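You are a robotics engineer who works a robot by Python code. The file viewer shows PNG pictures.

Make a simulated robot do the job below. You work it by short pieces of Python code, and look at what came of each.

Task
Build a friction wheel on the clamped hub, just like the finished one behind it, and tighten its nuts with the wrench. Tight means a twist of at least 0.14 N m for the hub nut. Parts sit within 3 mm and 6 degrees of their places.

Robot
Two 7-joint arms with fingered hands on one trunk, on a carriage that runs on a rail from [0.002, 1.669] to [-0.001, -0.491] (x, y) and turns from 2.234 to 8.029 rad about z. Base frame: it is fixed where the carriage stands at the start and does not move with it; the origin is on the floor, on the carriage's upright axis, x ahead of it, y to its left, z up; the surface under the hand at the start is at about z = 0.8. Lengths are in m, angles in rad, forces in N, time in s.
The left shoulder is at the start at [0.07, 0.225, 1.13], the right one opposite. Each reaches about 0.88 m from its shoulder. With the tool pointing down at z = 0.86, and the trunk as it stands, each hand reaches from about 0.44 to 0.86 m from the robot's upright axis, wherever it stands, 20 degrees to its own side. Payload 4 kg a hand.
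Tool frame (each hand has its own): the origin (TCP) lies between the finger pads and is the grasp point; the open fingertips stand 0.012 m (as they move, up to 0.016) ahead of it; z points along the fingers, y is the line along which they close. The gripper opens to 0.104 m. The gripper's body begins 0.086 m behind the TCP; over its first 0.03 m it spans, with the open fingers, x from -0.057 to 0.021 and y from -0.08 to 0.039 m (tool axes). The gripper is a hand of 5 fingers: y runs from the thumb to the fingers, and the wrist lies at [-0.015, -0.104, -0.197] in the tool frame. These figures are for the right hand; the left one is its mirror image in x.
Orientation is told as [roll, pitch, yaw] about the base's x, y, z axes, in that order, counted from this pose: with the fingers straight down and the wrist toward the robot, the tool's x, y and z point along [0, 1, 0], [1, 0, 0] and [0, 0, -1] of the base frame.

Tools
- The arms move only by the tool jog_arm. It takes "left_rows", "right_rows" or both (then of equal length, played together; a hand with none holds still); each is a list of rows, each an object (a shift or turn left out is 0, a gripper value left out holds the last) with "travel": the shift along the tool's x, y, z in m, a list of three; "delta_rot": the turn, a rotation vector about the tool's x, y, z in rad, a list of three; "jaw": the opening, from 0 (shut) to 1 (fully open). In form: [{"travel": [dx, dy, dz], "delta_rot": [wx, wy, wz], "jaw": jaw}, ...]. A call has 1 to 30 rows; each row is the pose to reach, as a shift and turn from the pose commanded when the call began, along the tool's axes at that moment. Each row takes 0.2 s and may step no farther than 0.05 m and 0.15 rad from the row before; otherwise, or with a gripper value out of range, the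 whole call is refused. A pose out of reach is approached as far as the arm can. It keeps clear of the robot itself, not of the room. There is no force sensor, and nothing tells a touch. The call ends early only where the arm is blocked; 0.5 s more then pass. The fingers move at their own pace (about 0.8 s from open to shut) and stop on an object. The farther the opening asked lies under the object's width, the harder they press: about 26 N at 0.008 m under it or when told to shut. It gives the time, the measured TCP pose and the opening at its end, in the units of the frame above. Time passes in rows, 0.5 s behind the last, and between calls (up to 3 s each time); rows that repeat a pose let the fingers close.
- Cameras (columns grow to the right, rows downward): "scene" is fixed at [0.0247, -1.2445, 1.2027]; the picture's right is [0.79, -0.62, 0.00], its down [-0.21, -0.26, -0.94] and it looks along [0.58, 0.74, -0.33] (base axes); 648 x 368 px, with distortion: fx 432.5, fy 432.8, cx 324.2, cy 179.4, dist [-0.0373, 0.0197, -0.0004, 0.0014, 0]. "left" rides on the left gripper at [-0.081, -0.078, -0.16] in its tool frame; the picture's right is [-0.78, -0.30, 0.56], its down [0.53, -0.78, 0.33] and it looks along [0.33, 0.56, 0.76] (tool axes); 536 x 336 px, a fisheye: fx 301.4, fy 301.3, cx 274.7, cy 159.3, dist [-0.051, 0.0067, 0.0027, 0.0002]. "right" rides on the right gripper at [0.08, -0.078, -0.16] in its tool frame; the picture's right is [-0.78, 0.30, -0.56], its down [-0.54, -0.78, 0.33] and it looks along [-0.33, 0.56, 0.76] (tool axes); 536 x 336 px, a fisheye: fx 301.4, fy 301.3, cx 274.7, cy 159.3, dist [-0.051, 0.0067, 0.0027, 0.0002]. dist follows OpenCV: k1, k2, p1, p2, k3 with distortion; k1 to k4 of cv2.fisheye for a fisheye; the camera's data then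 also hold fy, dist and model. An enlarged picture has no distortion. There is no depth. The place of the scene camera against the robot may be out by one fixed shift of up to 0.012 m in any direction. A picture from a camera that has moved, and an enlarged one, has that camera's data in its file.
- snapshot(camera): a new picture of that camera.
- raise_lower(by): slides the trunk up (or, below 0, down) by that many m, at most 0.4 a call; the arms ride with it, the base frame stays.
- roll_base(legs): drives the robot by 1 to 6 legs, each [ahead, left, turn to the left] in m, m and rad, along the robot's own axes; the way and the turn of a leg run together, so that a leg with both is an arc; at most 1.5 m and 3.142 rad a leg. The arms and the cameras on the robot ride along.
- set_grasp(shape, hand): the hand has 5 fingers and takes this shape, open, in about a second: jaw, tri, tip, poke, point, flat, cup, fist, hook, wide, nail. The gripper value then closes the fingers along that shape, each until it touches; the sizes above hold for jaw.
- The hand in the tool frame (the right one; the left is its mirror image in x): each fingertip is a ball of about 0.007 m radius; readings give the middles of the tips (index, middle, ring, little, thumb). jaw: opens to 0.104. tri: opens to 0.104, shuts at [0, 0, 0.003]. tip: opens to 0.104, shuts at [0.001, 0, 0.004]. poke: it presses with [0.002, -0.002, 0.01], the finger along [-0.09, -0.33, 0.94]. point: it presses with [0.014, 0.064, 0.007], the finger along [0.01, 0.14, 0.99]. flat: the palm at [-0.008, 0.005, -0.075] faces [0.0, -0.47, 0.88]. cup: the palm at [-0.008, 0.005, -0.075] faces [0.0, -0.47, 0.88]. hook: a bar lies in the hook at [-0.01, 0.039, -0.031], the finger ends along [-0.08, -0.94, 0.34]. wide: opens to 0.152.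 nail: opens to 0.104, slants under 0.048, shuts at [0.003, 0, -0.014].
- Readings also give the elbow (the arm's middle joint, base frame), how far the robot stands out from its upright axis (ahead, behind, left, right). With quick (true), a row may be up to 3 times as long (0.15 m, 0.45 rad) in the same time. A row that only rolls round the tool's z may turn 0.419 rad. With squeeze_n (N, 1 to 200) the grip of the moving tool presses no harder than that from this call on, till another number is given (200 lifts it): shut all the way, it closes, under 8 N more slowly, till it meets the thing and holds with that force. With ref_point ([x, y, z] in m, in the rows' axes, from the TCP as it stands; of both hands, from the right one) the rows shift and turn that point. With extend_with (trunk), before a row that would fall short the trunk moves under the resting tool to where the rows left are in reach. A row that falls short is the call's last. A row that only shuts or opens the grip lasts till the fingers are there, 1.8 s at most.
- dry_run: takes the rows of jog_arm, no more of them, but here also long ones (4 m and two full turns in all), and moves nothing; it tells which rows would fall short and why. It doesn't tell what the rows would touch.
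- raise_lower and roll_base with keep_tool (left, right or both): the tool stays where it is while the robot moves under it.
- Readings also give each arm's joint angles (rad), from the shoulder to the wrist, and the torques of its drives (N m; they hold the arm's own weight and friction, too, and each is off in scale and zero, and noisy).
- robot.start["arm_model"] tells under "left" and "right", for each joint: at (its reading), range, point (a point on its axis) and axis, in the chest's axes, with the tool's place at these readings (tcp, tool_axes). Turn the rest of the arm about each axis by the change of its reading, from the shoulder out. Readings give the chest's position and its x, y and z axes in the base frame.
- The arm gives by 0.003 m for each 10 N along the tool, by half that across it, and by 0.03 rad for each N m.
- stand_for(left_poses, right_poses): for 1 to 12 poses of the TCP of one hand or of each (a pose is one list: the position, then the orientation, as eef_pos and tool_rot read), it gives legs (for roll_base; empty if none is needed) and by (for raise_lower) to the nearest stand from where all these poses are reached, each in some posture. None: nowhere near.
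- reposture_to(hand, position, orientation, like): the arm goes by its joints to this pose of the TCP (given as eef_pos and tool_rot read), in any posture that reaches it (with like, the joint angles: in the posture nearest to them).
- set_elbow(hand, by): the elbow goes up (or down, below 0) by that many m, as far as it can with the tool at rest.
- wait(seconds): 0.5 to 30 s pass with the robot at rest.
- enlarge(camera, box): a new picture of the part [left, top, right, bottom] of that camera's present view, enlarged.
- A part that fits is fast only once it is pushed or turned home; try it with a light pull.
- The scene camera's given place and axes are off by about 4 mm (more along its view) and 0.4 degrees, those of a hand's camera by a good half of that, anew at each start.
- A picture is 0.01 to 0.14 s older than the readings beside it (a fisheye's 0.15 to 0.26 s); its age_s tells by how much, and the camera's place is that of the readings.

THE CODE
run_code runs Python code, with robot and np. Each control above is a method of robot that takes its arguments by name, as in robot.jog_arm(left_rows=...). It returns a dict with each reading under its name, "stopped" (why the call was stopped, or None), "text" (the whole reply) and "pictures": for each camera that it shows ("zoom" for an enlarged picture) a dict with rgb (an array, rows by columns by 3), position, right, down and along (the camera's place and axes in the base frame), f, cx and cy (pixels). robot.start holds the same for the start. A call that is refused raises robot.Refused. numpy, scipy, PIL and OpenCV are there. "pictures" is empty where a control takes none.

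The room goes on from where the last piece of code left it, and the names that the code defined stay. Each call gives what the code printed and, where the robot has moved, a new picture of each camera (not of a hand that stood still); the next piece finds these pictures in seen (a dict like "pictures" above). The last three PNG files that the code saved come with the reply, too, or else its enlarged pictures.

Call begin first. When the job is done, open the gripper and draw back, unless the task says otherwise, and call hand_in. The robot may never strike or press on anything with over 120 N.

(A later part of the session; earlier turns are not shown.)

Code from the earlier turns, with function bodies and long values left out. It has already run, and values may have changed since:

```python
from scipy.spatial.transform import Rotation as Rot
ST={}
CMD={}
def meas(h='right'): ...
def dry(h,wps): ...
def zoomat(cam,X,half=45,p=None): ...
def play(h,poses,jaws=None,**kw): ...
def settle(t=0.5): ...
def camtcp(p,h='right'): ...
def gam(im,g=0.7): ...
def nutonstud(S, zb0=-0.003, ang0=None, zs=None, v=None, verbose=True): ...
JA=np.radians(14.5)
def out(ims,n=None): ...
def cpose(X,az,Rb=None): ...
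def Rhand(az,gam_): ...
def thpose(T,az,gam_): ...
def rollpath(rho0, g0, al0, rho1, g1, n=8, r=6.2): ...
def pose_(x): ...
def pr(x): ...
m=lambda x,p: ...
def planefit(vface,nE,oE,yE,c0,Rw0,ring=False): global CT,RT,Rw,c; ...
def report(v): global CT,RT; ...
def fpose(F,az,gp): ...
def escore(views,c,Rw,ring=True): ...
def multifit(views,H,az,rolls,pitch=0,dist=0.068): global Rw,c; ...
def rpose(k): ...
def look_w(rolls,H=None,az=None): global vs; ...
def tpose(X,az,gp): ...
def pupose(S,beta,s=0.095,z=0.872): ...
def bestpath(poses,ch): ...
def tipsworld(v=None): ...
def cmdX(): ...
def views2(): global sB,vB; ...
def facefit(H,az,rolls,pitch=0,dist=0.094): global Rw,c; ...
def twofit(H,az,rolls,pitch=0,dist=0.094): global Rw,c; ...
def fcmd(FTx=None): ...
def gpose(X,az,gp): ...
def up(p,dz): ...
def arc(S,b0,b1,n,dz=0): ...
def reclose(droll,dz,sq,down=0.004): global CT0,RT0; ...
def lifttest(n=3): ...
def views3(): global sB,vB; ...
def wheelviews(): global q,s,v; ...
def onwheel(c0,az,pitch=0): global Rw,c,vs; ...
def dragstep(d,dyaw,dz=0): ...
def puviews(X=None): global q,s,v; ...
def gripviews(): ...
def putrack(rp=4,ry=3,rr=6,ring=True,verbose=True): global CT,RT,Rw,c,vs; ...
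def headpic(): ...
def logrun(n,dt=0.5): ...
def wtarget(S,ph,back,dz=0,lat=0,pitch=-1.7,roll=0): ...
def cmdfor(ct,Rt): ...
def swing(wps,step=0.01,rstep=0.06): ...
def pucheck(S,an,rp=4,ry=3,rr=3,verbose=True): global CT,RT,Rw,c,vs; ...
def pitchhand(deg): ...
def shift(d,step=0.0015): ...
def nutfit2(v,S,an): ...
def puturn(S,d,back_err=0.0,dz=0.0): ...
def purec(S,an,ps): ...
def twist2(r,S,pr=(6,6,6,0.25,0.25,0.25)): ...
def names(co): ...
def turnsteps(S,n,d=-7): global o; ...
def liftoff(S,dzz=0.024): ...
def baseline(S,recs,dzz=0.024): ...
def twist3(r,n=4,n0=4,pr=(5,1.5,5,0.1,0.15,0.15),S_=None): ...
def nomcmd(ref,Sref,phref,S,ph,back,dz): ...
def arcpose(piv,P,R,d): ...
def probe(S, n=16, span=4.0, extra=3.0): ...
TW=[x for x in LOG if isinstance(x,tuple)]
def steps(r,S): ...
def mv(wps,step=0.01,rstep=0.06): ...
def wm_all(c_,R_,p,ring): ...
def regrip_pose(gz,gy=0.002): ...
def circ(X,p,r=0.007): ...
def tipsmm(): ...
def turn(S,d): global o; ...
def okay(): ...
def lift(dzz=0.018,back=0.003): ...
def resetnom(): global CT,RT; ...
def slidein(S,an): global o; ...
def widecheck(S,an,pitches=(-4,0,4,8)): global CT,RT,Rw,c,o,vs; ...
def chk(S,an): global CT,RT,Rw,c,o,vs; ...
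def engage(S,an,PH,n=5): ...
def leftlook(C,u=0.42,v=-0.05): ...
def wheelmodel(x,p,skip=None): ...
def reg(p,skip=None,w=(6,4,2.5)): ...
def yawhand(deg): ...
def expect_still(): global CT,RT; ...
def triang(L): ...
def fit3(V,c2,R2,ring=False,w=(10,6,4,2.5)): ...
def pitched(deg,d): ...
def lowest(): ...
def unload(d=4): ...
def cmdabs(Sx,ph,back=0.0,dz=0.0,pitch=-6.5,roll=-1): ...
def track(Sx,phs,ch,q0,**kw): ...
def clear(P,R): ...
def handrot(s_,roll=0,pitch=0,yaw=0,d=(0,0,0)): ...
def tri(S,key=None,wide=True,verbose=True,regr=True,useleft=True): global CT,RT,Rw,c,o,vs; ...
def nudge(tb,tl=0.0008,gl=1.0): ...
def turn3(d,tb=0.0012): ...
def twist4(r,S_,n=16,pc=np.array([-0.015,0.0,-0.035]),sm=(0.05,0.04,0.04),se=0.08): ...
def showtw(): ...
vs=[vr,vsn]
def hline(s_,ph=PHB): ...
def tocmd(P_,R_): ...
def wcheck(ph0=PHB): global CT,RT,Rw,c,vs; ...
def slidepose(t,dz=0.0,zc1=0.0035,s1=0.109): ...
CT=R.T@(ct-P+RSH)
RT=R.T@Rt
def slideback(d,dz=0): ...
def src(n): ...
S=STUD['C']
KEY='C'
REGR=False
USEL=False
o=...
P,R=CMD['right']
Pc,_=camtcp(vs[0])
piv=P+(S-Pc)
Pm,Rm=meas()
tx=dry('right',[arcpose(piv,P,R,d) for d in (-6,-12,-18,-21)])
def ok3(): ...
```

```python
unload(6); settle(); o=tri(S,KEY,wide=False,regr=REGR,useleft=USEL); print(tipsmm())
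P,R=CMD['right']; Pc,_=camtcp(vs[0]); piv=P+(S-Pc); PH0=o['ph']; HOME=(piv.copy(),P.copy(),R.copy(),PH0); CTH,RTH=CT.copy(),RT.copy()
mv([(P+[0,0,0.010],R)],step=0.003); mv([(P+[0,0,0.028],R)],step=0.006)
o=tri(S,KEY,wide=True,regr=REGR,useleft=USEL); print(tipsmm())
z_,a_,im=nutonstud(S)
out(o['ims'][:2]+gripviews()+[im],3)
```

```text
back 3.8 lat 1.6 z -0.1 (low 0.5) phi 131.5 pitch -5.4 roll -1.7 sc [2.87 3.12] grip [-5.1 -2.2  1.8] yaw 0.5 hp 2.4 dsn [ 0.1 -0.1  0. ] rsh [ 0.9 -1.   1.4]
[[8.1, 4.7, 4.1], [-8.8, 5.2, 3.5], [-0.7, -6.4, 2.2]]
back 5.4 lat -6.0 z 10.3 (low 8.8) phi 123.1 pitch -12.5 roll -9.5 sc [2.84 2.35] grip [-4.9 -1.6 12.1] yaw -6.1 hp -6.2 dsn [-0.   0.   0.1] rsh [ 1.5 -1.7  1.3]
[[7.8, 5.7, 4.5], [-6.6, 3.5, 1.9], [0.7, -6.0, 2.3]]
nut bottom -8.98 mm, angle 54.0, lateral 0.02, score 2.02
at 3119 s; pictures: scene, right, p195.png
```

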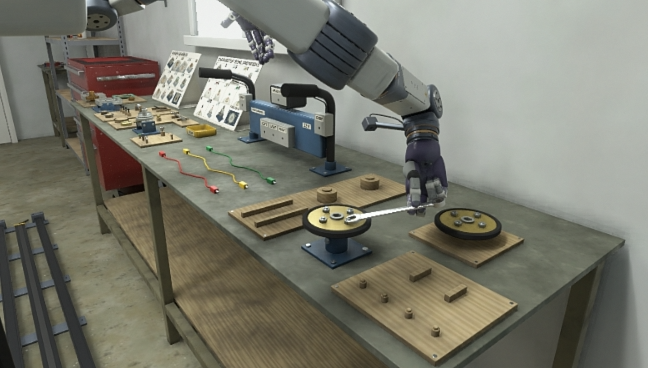

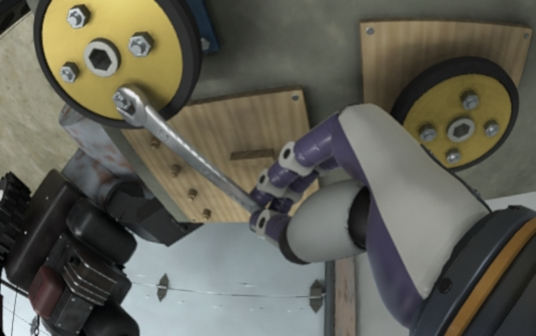

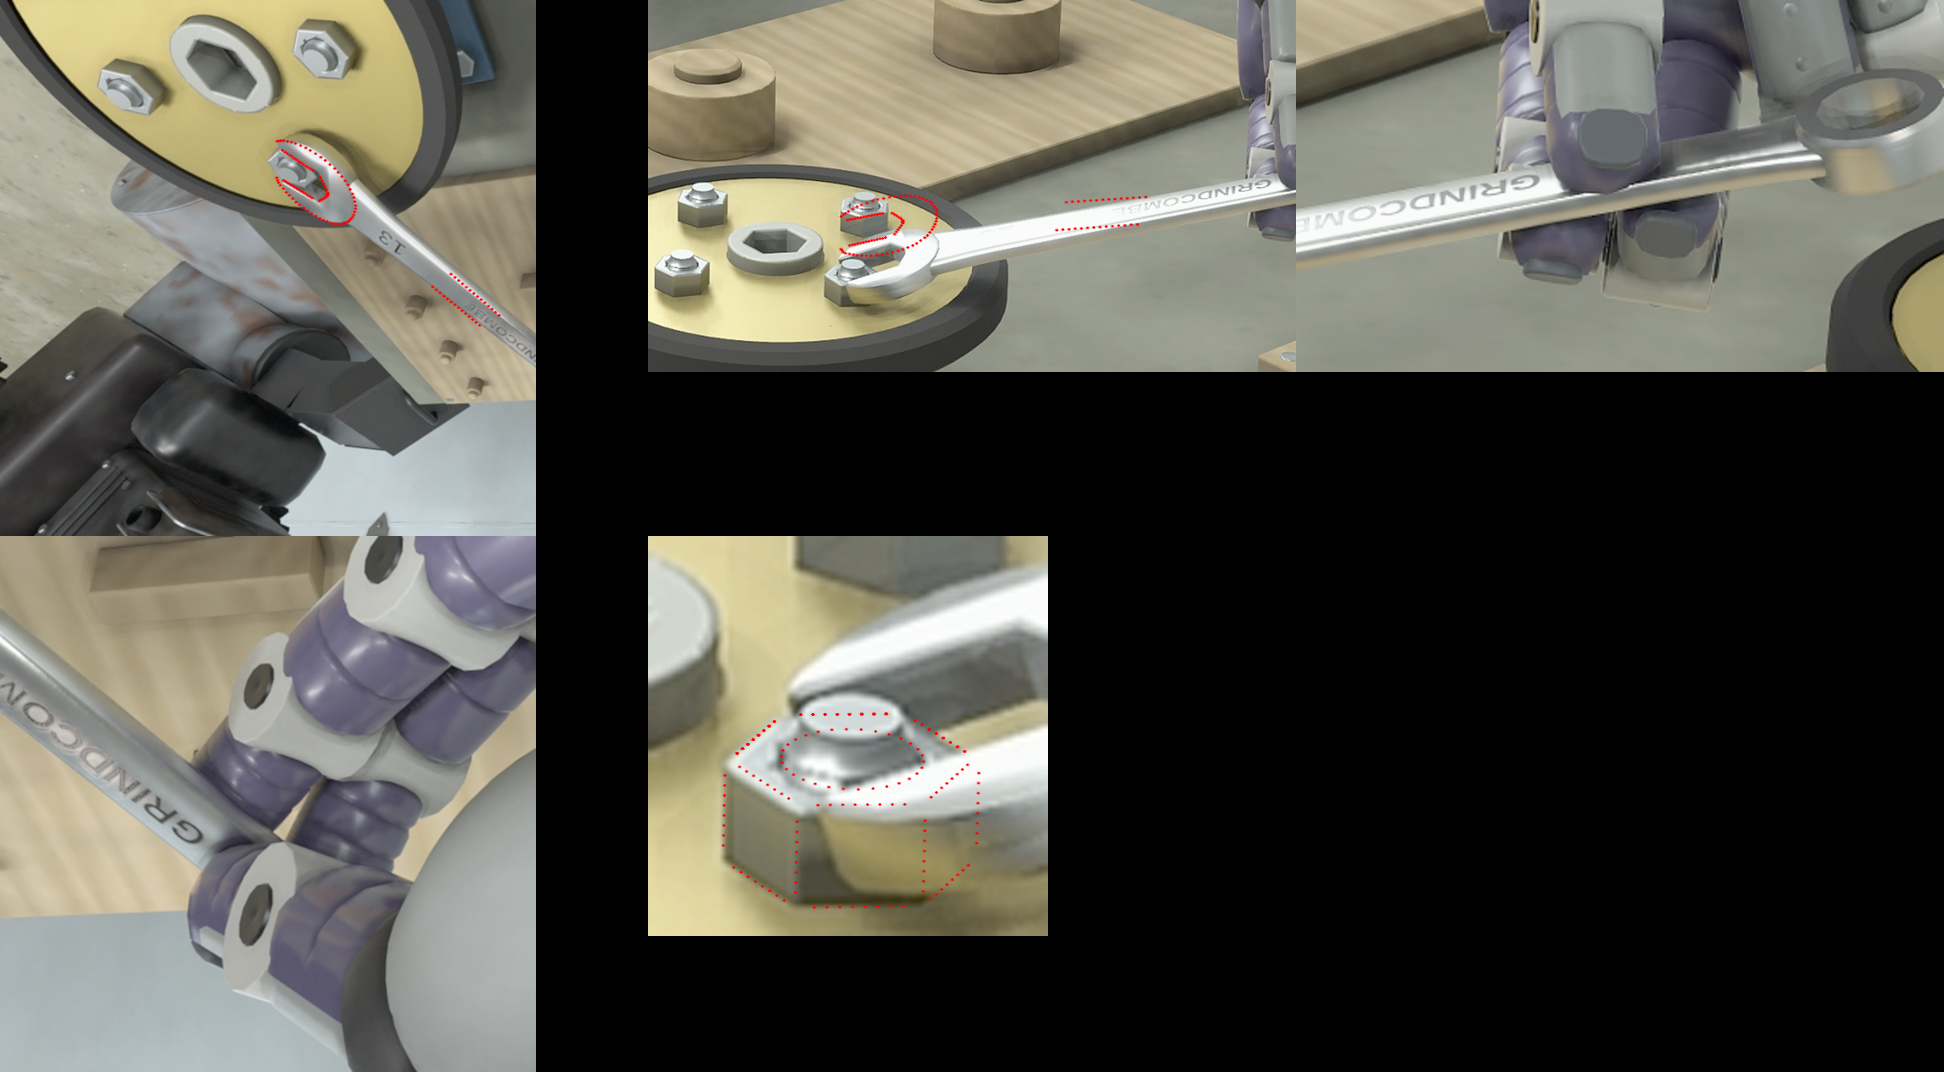

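```python
c,Rw=wtarget(S,131,0.006,0.003,pitch=-15,roll=-3); expect_still()
o=tri(S,KEY,wide=False,regr=REGR,useleft=USEL); print(tipsmm())
out(o['ims'][:2],2)
```

```text
back 6.2 lat 1.2 z 3.7 (low 2.8) phi 135.8 pitch -15.2 roll -3.6 sc [2.74 3.13] grip [-3.   2.9 -5.5] yaw 6.6 hp -6.3 dsn [ 0.1 -0.1 -0. ] rsh [-1.  -1.1  1.7]
[[7.8, 5.7, 4.5], [-6.6, 3.5, 1.9], [0.7, -6.0, 2.3]]
at 3119 s; pictures: p196.png
```

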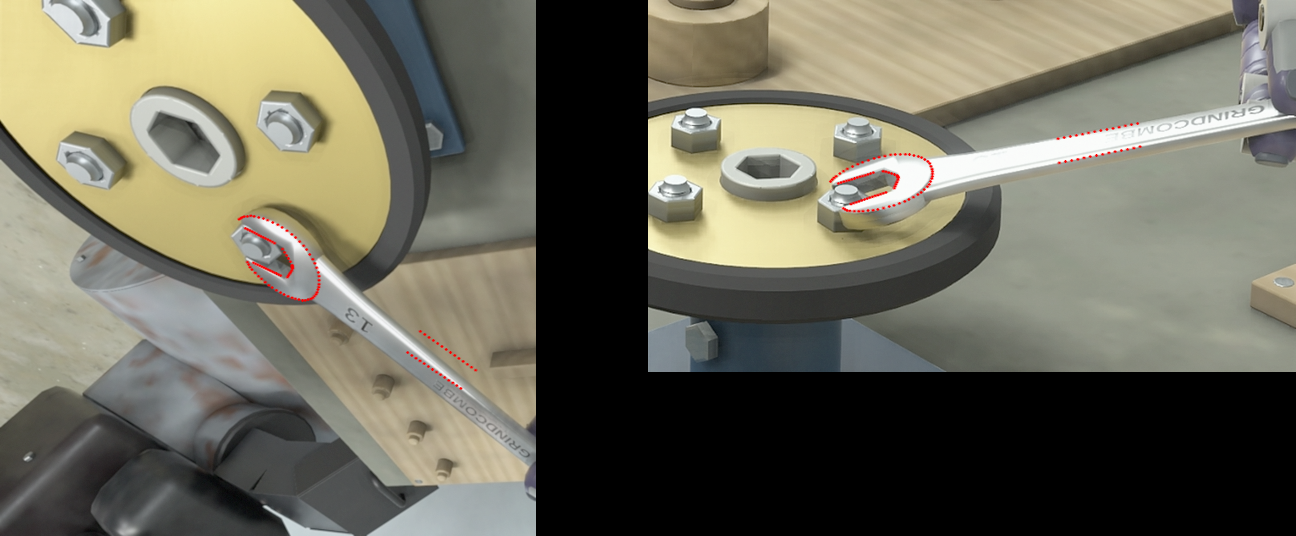

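```python
CT,RT=CTH.copy(),RTH.copy()
P1,R1=pitchhand(8.0); mv([(P1,R1)],step=0.004,rstep=0.035)
c,Rw=wtarget(S,131,0.004,0.019,pitch=-7,roll=-3); expect_still()
o=tri(S,KEY,wide=True,regr=REGR,useleft=USEL); print(tipsmm())
out(o['ims'][:2]+gripviews(),2)
```

```text
back 4.7 lat -2.3 z 12.0 (low 11.3) phi 133.0 pitch -11.1 roll -5.5 sc [2.69 3.11] grip [-4.5  3.1 -3.5] yaw 4.7 hp -10.6 dsn [0.  0.1 0.1] rsh [ 1.3 -1.7  1. ]
[[7.8, 5.7, 4.5], [-7.1, 3.0, 2.1], [2.0, -6.3, 1.1]]
at 3120 s; pictures: scene, right, p197.png
```

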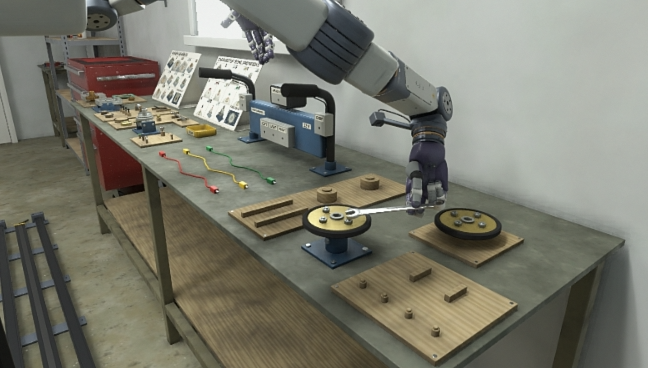

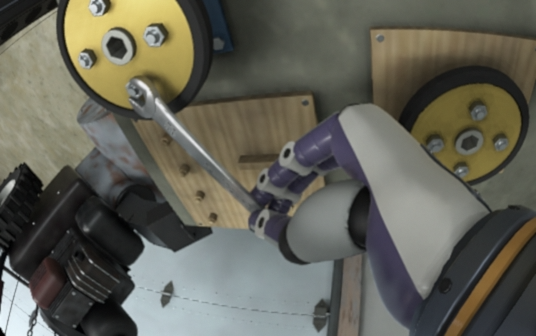

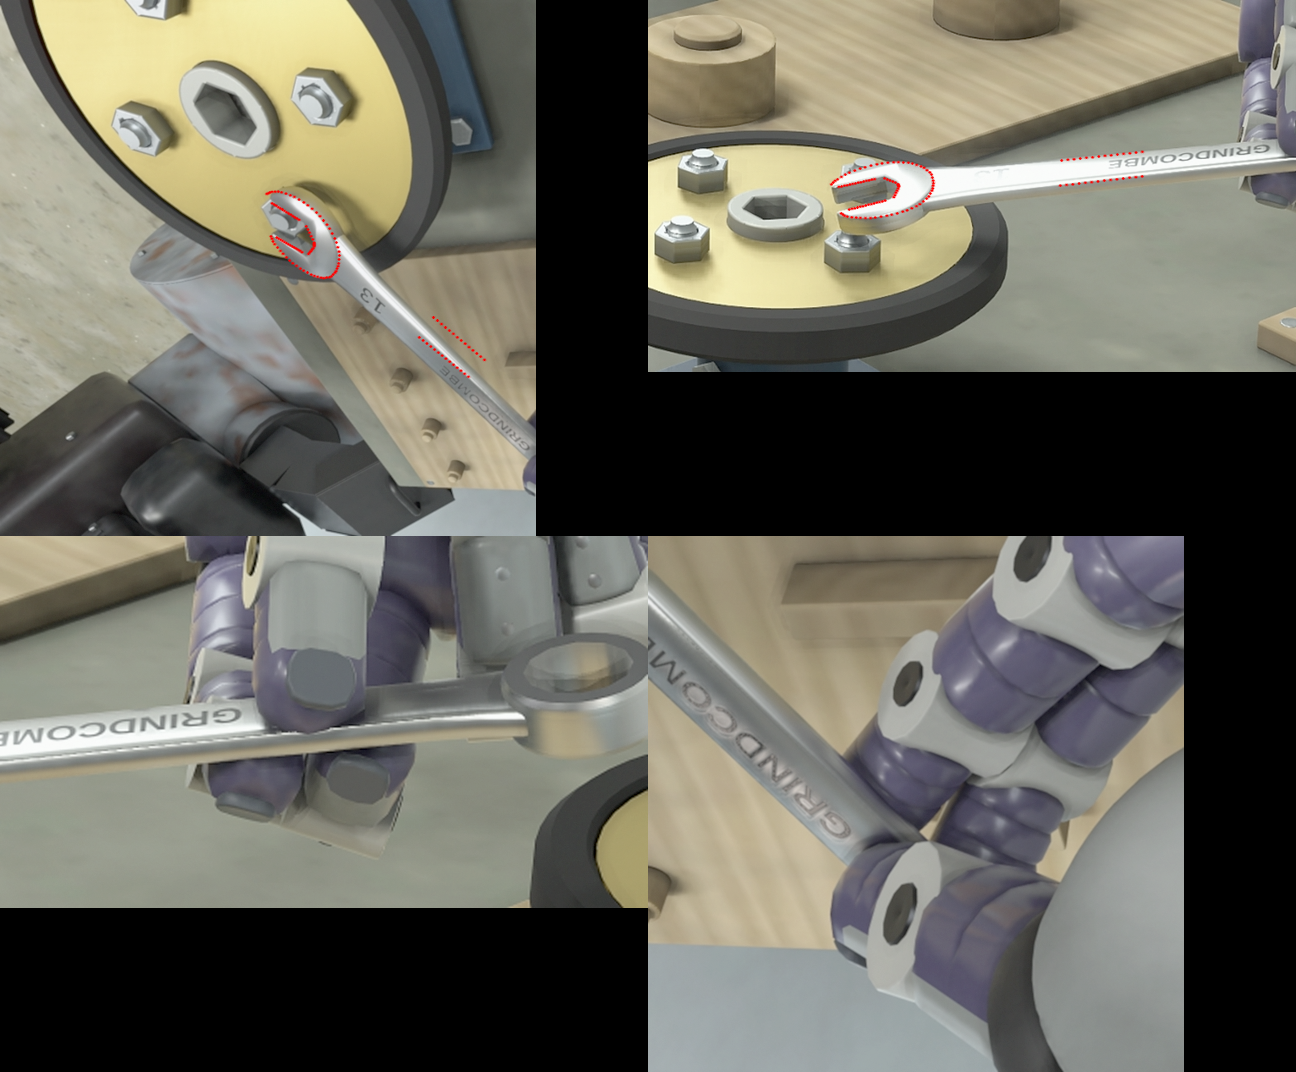

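```python
piv,PH_,RH_,PH0=HOME; d=189.5-PH0
P,R=CMD['right']; ja=np.array([np.cos(np.radians(189.5)+JA),np.sin(np.radians(189.5)+JA),0])
ps=[(lambda a:(a[0]+np.array([0,0,0.004])*min(1,k/2)-ja*0.016*max(0,(k-6)/6),a[1]))(arcpose(piv,P,R,d*k/12)) for k in range(1,13)]
play('right',ps)
TGT=arcpose(piv,PH_,RH_,d); TGT=(TGT[0]-ja*0.0155,TGT[1])
mv([(TGT[0]+[0,0,0.006],Rot.from_rotvec(0.5*Rot.from_matrix(CMD['right'][1]@TGT[1].T).as_rotvec()).as_matrix()@TGT[1]),TGT],step=0.005,rstep=0.03); settle()
CT,RT=CTH.copy(),RTH.copy()
o=tri(S,KEY,wide=True,regr=REGR,useleft=USEL); print(tipsmm())
out(o['ims'][:2]+gripviews(),2)
```

```text
back 18.1 lat -4.1 z 4.7 (low 5.3) phi 186.5 pitch -2.9 roll -3.2 sc [3.1  2.94] grip [-5.  -3.1  3.9] yaw -2.6 hp 4.1 dsn [ 0.1 -0.1  0. ] rsh [ 1.3 -1.1  1.5]
[[8.9, 4.0, 3.7], [-8.9, 5.5, 3.5], [-1.7, -6.1, 2.3]]
at 3126 s; pictures: scene, right, p198.png
```

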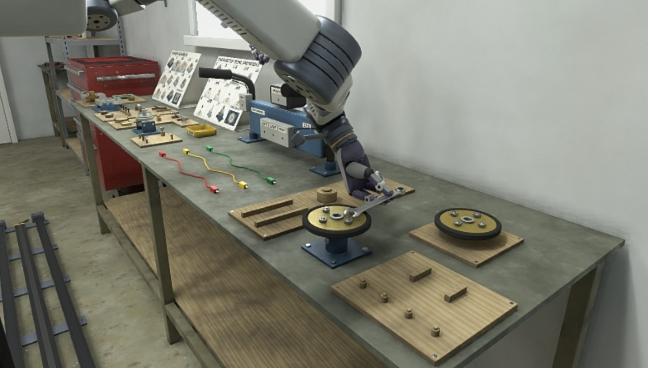

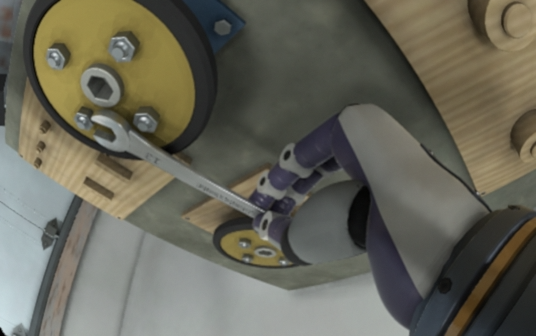

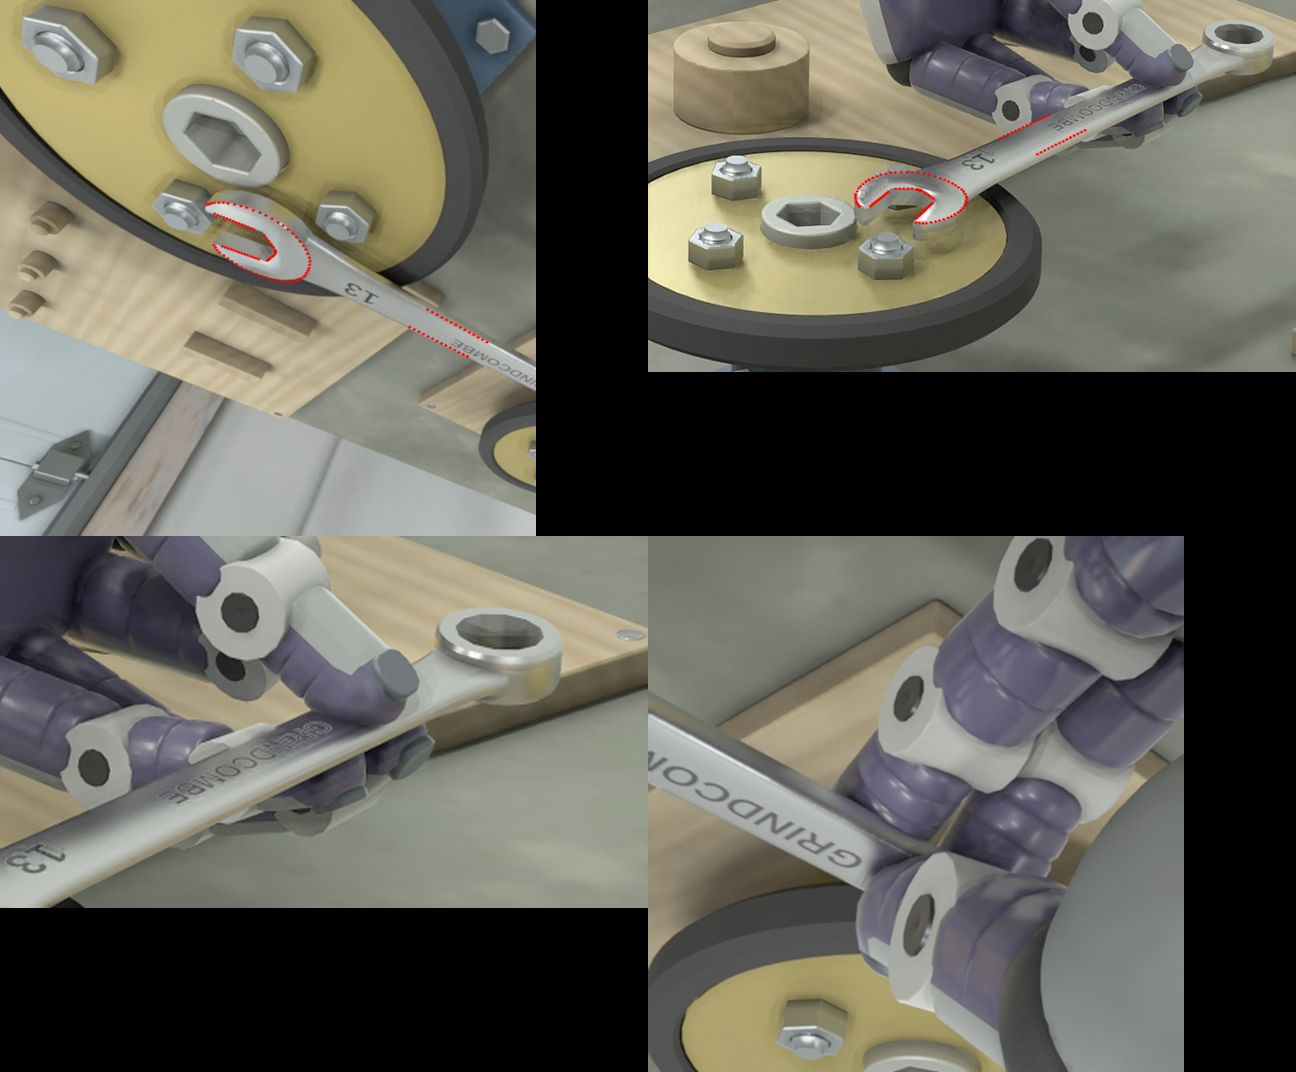

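```python
P,R=CMD['right']; Pc,_=camtcp(vs[0]); piv=P+(c-Pc); P1,R1=arcpose(piv,P,R,2.5); P1=P1-o['jl']*o['lat']*0.9
mv([(P1,R1)],step=0.003,rstep=0.025); P1,R1=pitchhand(-1.5); mv([(P1+[0,0,-0.0015],R1)],step=0.003,rstep=0.025); settle()
o=tri(S,KEY,wide=True,regr=REGR,useleft=USEL); print(tipsmm())
out(o['ims'][:2]+gripviews(),2)
```

```text
back 19.8 lat 0.0 z 1.6 (low 2.0) phi 189.1 pitch -4.1 roll -3.4 sc [3.06 2.86] grip [-5.1 -3.2  4. ] yaw -2.7 hp 4.0 dsn [ 0.1 -0.1  0.1] rsh [ 0.9 -0.9  1.4]
[[8.9, 4.0, 3.7], [-8.9, 5.5, 3.5], [-1.7, -6.1, 2.3]]
at 3128 s; pictures: scene, right, p199.png
```

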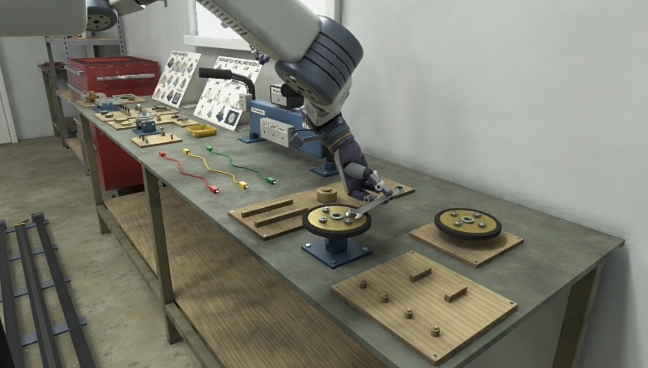

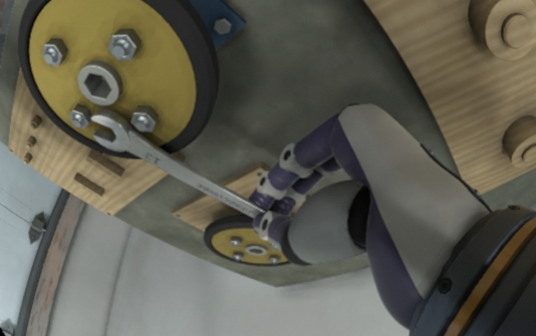

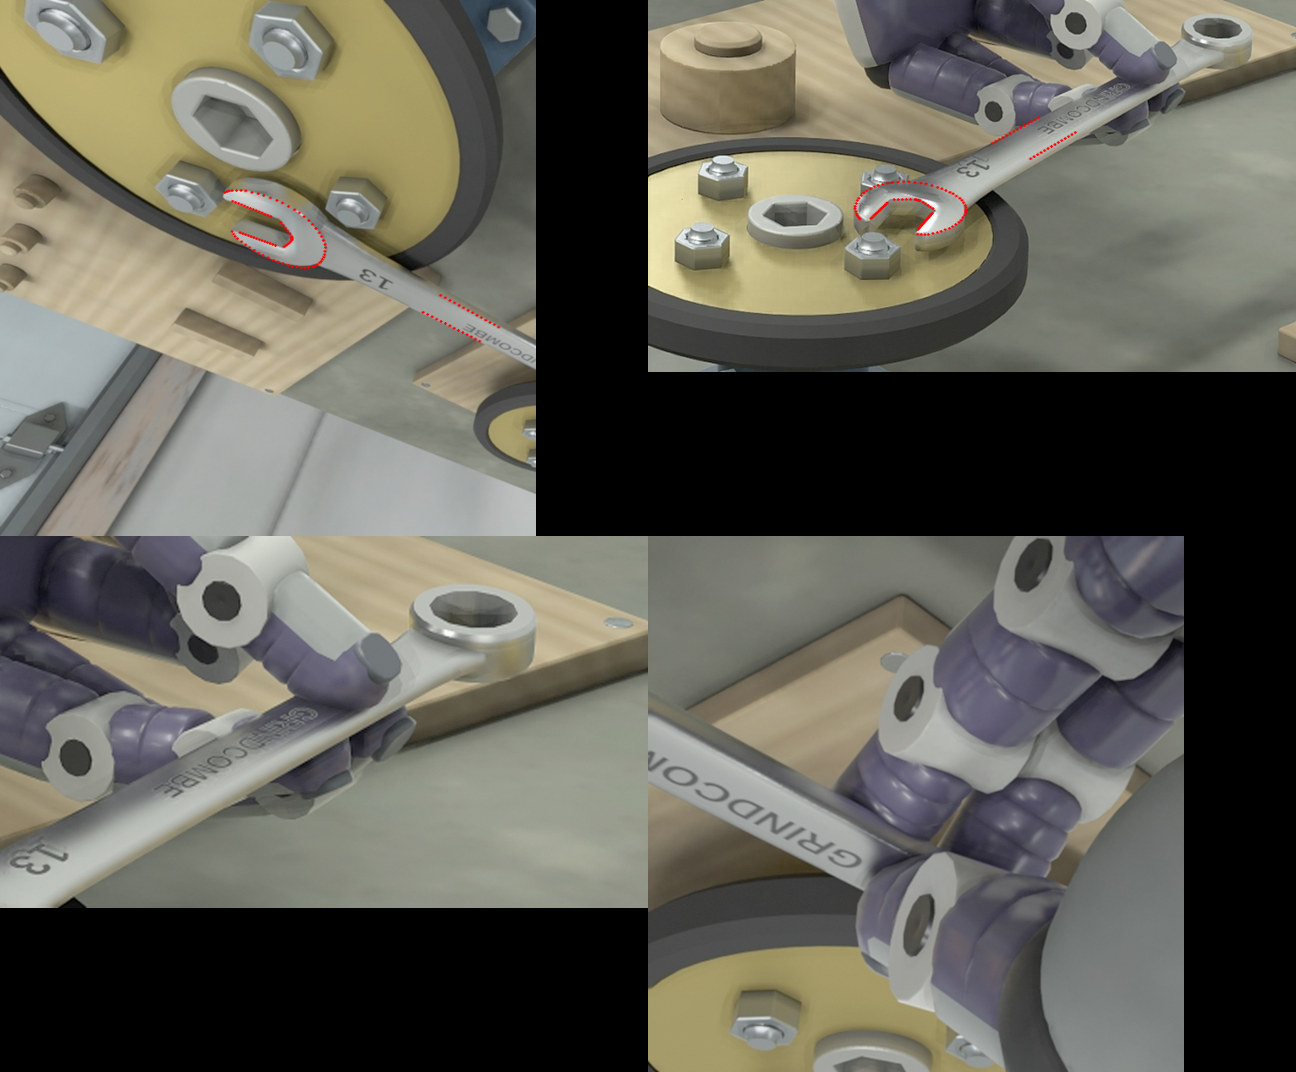

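```python
o=nudge(0.0135,tl=0.0005); print(tipsmm()); ims=o['ims'][:2]
if o['sc']>8 and abs(o['lat'])<0.0012 and o['low']<0.002:
    o=nudge(0.007,tl=0.0003); print(tipsmm())
    if o['sc']>8 and abs(o['lat'])<0.0012 and o['low']<0.002 and o['back']<0.009:
        o=nudge(0.0008,tl=0.0003); print(tipsmm())
out(ims+o['ims'][:2],2)
```

```text
back 12.7 lat 0.3 z -0.1 (low 0.4) phi 188.5 pitch -4.0 roll -3.1 sc [3.07 2.84] grip [-4.7 -3.   4.9] yaw -3.2 hp 4.0 dsn [ 0.1 -0.1  0. ] rsh [ 1.1 -0.8  1.5]
[[8.9, 4.0, 3.7], [-10.0, 5.7, 4.3], [-2.0, -6.5, 1.7]]
back 6.8 lat -0.0 z -0.3 (low 0.3) phi 187.7 pitch -3.1 roll -3.0 sc [3.06 2.72] grip [-4.  -1.9  8.1] yaw -4.2 hp 4.6 dsn [ 0.1 -0.1  0. ] rsh [ 0.9 -0.5  1.4]
[[8.9, 4.0, 3.7], [-7.5, 5.3, 2.9], [-0.9, -5.4, 1.8]]
back 1.2 lat 0.4 z -0.4 (low 0.2) phi 188.4 pitch -3.5 roll -2.7 sc [2.98 2.66] grip [-4.1 -2.6  6.3] yaw -3.5 hp 4.3 dsn [ 0.1 -0.1  0.1] rsh [ 0.8 -1.1  1.3]
[[8.9, 4.0, 3.7], [-8.3, 4.4, 3.7], [-0.9, -5.4, 1.8]]
at 3134 s; pictures: scene, right, p200.png
```

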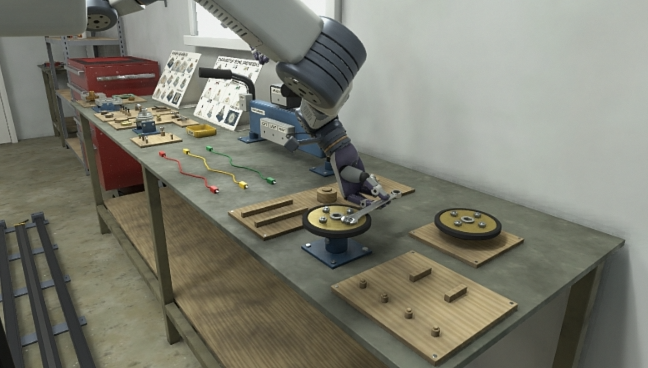

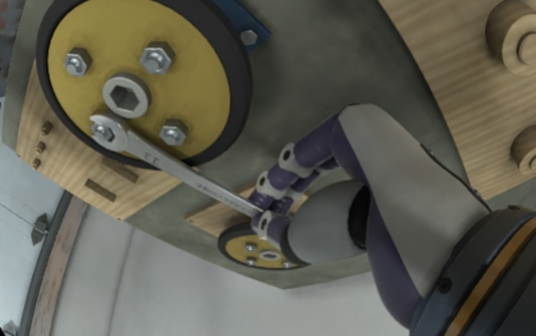

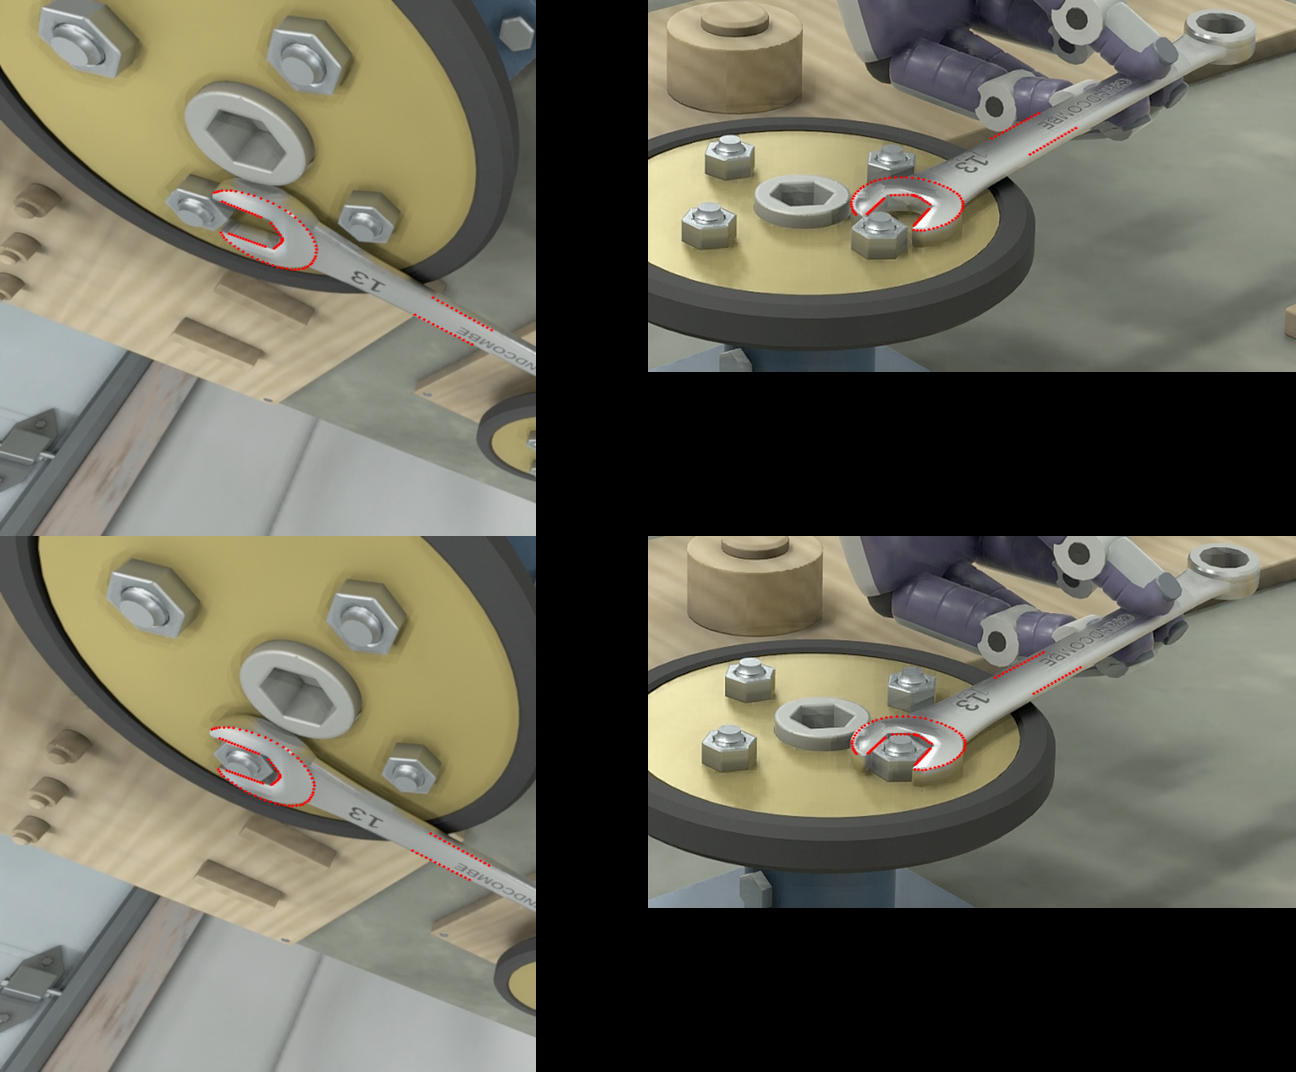

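```python
P,R=CMD['right']; mv([(P+[0,0,0.002],R)],step=0.002)
for k in range(5):
    ok=turn3(-7); print(ok,tipsmm())
    if not ok: break
P,R=CMD['right']; Pc,_=camtcp(vs[0]); Pm,Rm=meas()
for d in (0,-10,-20): print(d,clear(*arcpose(S,Pc,Rm,d)))
out(o['ims'][:2]+gripviews(),2)
```

```text
back 1.1 lat 0.5 z -0.1 (low 0.6) phi 183.1 pitch -4.2 roll -1.7 sc [2.8  2.83] grip [-4.9 -2.2  3.8] yaw -1.9 hp 4.2 dsn [ 0.1 -0.1  0. ] rsh [ 1.1 -1.   1.5]
True [[7.0, 4.4, 3.7], [-9.8, 4.7, 3.2], [-0.9, -5.4, 1.8]]
back 1.5 lat 0.1 z -0.5 (low -0.1) phi 177.2 pitch -6.2 roll -0.7 sc [2.86 2.97] grip [-5.1 -4.2  0.7] yaw -0.5 hp 2.4 dsn [ 0.1 -0.1  0. ] rsh [ 1.2 -1.2  1.6]
True [[6.9, 5.0, 4.1], [-9.8, 4.7, 3.2], [-0.9, -5.4, 1.8]]
back 2.6 lat -0.7 z -0.7 (low -0.0) phi 168.2 pitch -4.5 roll -1.8 sc [2.79 2.96] grip [-4.7 -3.   3.1] yaw -2.5 hp 3.8 dsn [-0.1 -0.  -0.1] rsh [ 2.2 -1.4  2.3]
True [[13.2, 3.2, 2.6], [-8.0, 5.2, 2.2], [1.3, -6.7, 2.2]]
back 0.9 lat 1.2 z 0.5 (low 0.9) phi 161.6 pitch -4.9 roll -2.9 sc [2.85 2.91] grip [-5.4 -3.1  1.7] yaw -2.2 hp 3.3 dsn [ 0.  -0.1 -0.1] rsh [1.3 1.4 2.1]
True [[8.0, 4.4, 4.6], [-9.5, 5.2, 3.0], [-0.7, -6.2, 2.2]]
back 0.9 lat 1.5 z -0.0 (low 0.4) phi 156.3 pitch -5.9 roll -0.3 sc [2.9  2.81] grip [-4.7 -4.   1.3] yaw -0.2 hp 2.8 dsn [ 0.1 -0.   0.1] rsh [ 1.1 -1.3  1.2]
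True [[7.7, 4.4, 4.0], [-9.5, 5.2, 3.0], [-0.7, -6.2, 2.2]]
0 {'wheel': np.float64(50.0), 'ped': np.float64(109.0), 'model': np.float64(21.0), 'low': np.float64(0.852)}
-10 {'wheel': np.float64(54.0), 'ped': np.float64(135.0), 'model': np.float64(14.0), 'low': np.float64(0.852)}
-20 {'wheel': np.float64(59.0), 'ped': np.float64(162.0), 'model': np.float64(13.0), 'low': np.float64(0.852)}
at 3144 s; pictures: scene, right, p201.png
```

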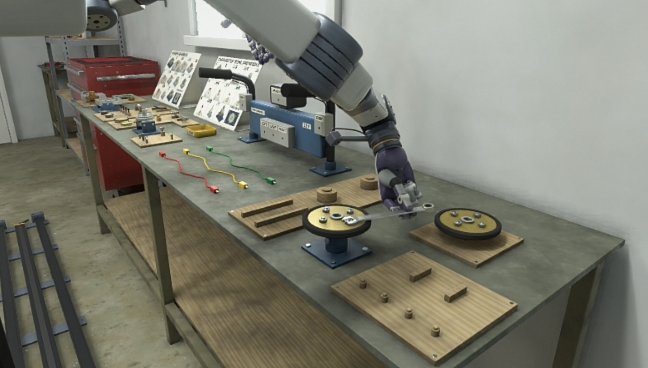

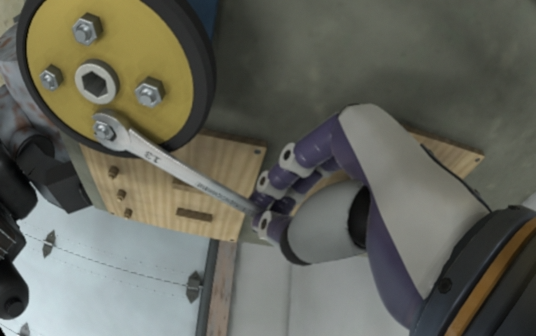

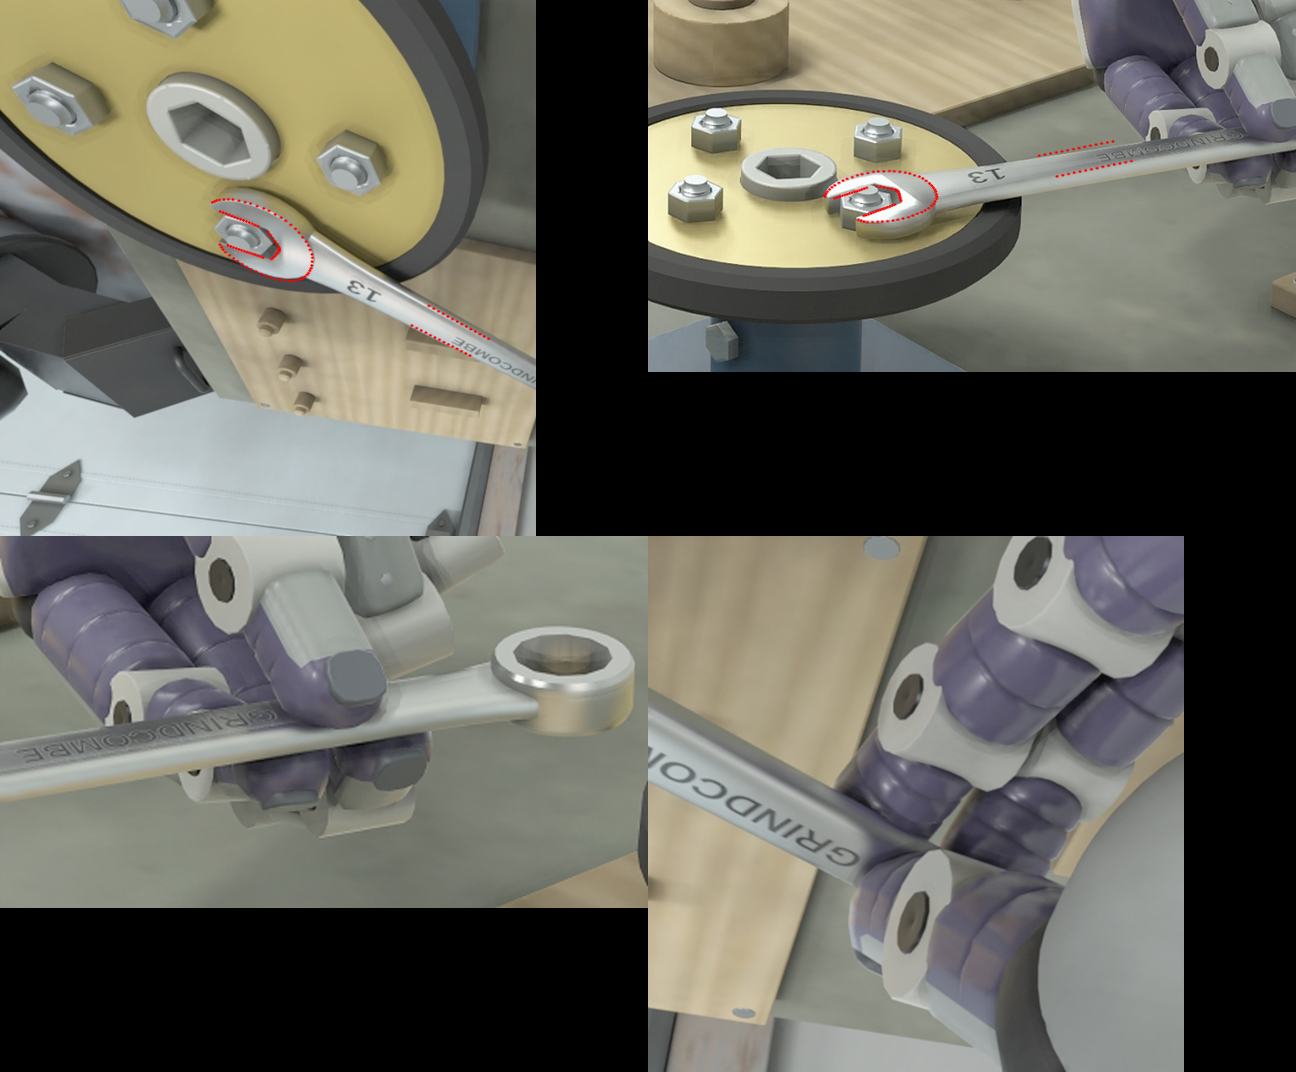

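```python
ok=turn3(-5); print(ok,tipsmm())
if ok:
    r=probe(S); TW.append((KEY,o['ph'],r))
    T,s_,w_,res=twist4(r,S,pc=np.array([0,0,0.003]),sm=(0.05,0.1,0.05)); print('twist4 %.3f +- %.3f'%(T,s_),w_.round(2),res.round(1))
    o=tri(S,KEY,wide=False,regr=REGR,useleft=USEL); print(tipsmm())
showtw()
out(o['ims'][:2]+gripviews(),2)
```

```text
back 2.3 lat -0.5 z -1.3 (low -1.0) phi 151.0 pitch -6.2 roll 0.8 sc [3.   3.01] grip [-4.7 -3.7  1.6] yaw -0.5 hp 2.5 dsn [ 0.1 -0.1  0. ] rsh [-1.2 -1.1  1.5]
True [[7.9, 5.1, 4.2], [-9.5, 5.2, 3.0], [-0.7, -6.2, 2.2]]
TWIST 0.366 +- 0.032 [-0.45 -0.3   2.28 -0.02  0.12 -0.06] res [-0.7 -0.5  1.8  0.2 -0.4 -0.1 -0.1] dq [-0.0052 -0.0006  0.0249  0.0074 -0.0197 -0.0126 -0.0083] dtau [-0.76  1.38 -0.25 -0.81 -0.1  -0.26 -0.02]
twist4 0.338 +- 0.036 [-0.29 -0.33  2.27 -0.02  0.09 -0.04] [-0.8 -0.8  1.1  0.5 -0.5 -0.1  0.1]
back 1.0 lat 0.4 z -0.8 (low -0.2) phi 143.9 pitch -5.4 roll -0.7 sc [2.99 3.1 ] grip [-4.2 -3.4  2.3] yaw -0.8 hp 3.5 dsn [ 0.1 -0.1  0. ] rsh [-0.2 -0.3  1.5]
[[9.1, 4.0, 4.2], [-8.8, 5.8, 3.6], [0.5, -5.9, 2.0]]
A 288 old 0.239 new 0.243 +- 0.045 [ 0.49 -0.41  1.85  0.09  0.01 -0.01] [ 0.6  0.9  1.5  1.1  1.4  0.6 -0.4]
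A 280 old 0.342 new 0.325 +- 0.052 [-1.52  0.09  2.78  0.06  0.02 -0.04] [-0.   1.6  1.7  0.8  1.1  0.5 -0.2]
D 295 old 0.129 new 0.158 +- 0.032 [ 0.24 -0.52  1.55  0.05 -0.03 -0.01] [ 0.4 -0.3  0.3  0.3  0.8 -0.2 -0.1]
D 277 old 0.179 new 0.249 +- 0.035 [-0.79 -0.52  2.33  0.05 -0.02  0.04] [-0.4 -0.7  1.5 -0.   1.4 -0.4 -0.4]
D 261 old 0.245 new 0.308 +- 0.036 [-0.55 -0.45  2.49  0.07  0.01  0.05] [ 1.  -0.   0.6  0.1  1.7 -0.  -0.6]
B 234 old 0.116 new 0.214 +- 0.032 [-2.28 -0.27  3.01  0.04 -0.02  0.04] [-0.6 -0.6  2.  -0.5  1.8 -0.6 -0.5]
B 212 old 0.368 new 0.330 +- 0.032 [-1.06  0.49  2.25  0.01  0.11  0.15] [ 0.7  0.5 -1.1  0.6  0.2  0.  -2.5]
C 151 old 0.366 new 0.323 +- 0.031 [-0.18 -0.43  2.32 -0.03  0.02 -0.03] [-1.  -0.9  1.   0.7 -0.6 -0.1  0.1]
at 3167 s; pictures: scene, right, p202.png
```

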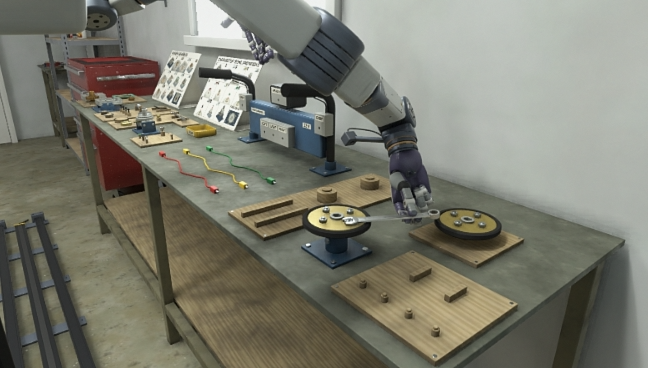

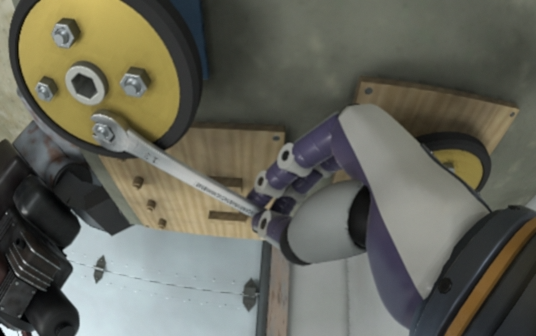

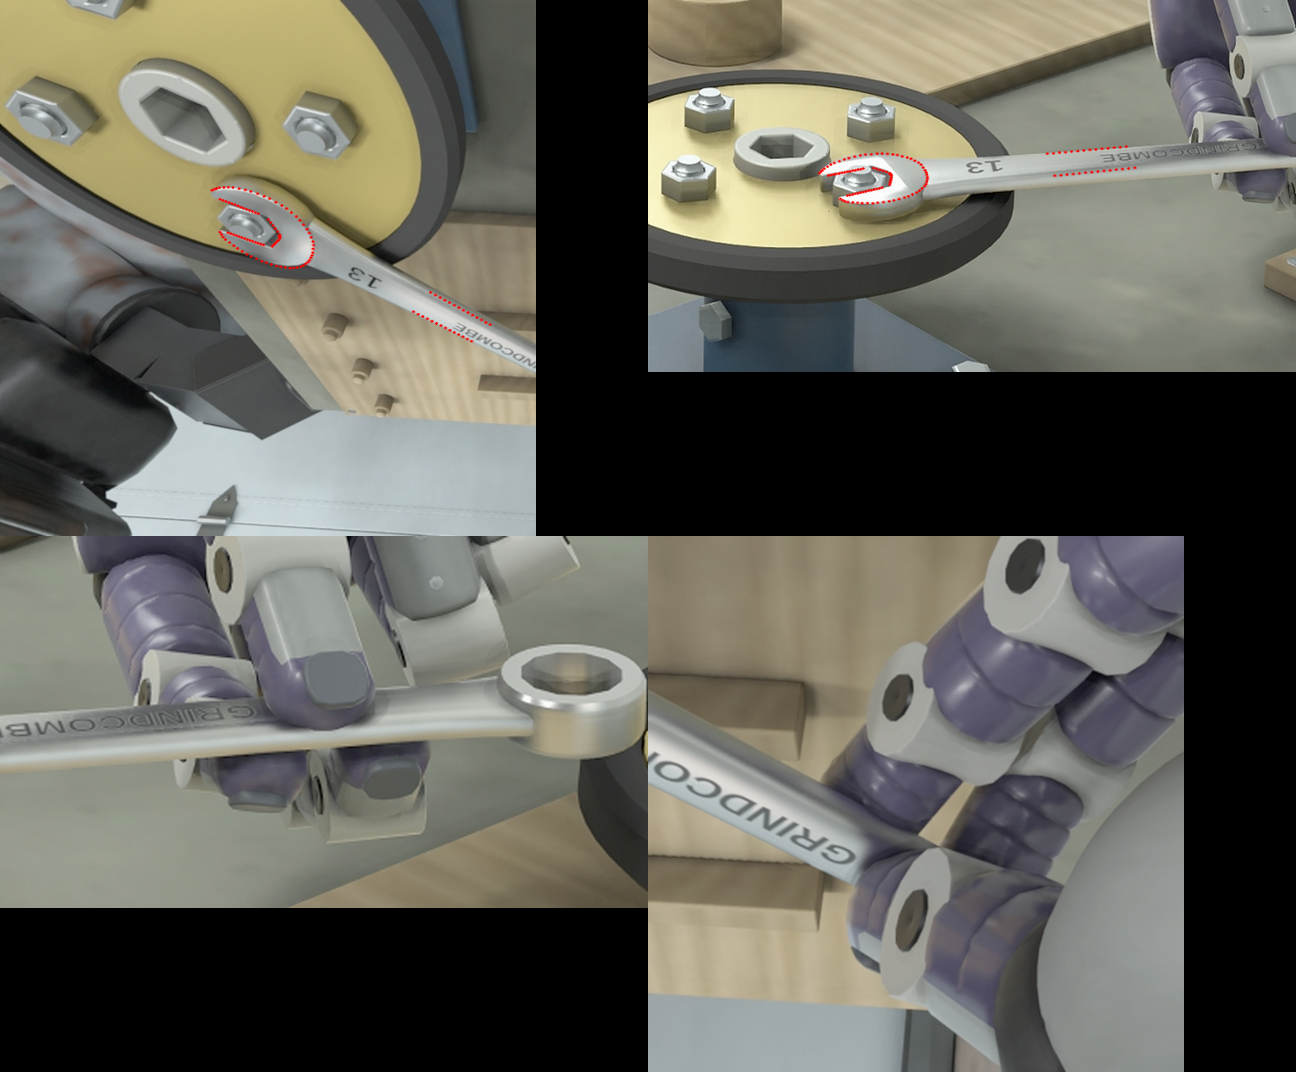

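```python
P,R=CMD['right']; print('x az',np.degrees(np.arctan2(R[1,0],R[0,0]))%360,'x el',np.degrees(np.arcsin(R[2,0])),'z el',np.degrees(np.arcsin(R[2,2])))
print(RT.round(3),CT)
```

```text
x az 143.92856894950316 x el -9.13414938043056 z el -11.822804921066743
[[ 0.998  0.002 -0.063]
 [-0.061 -0.19  -0.98 ]
 [-0.013  0.982 -0.19 ]] [ 0.1134 -0.0141  0.0027]
at 3167 s; pictures: none, as the robot has not moved
```

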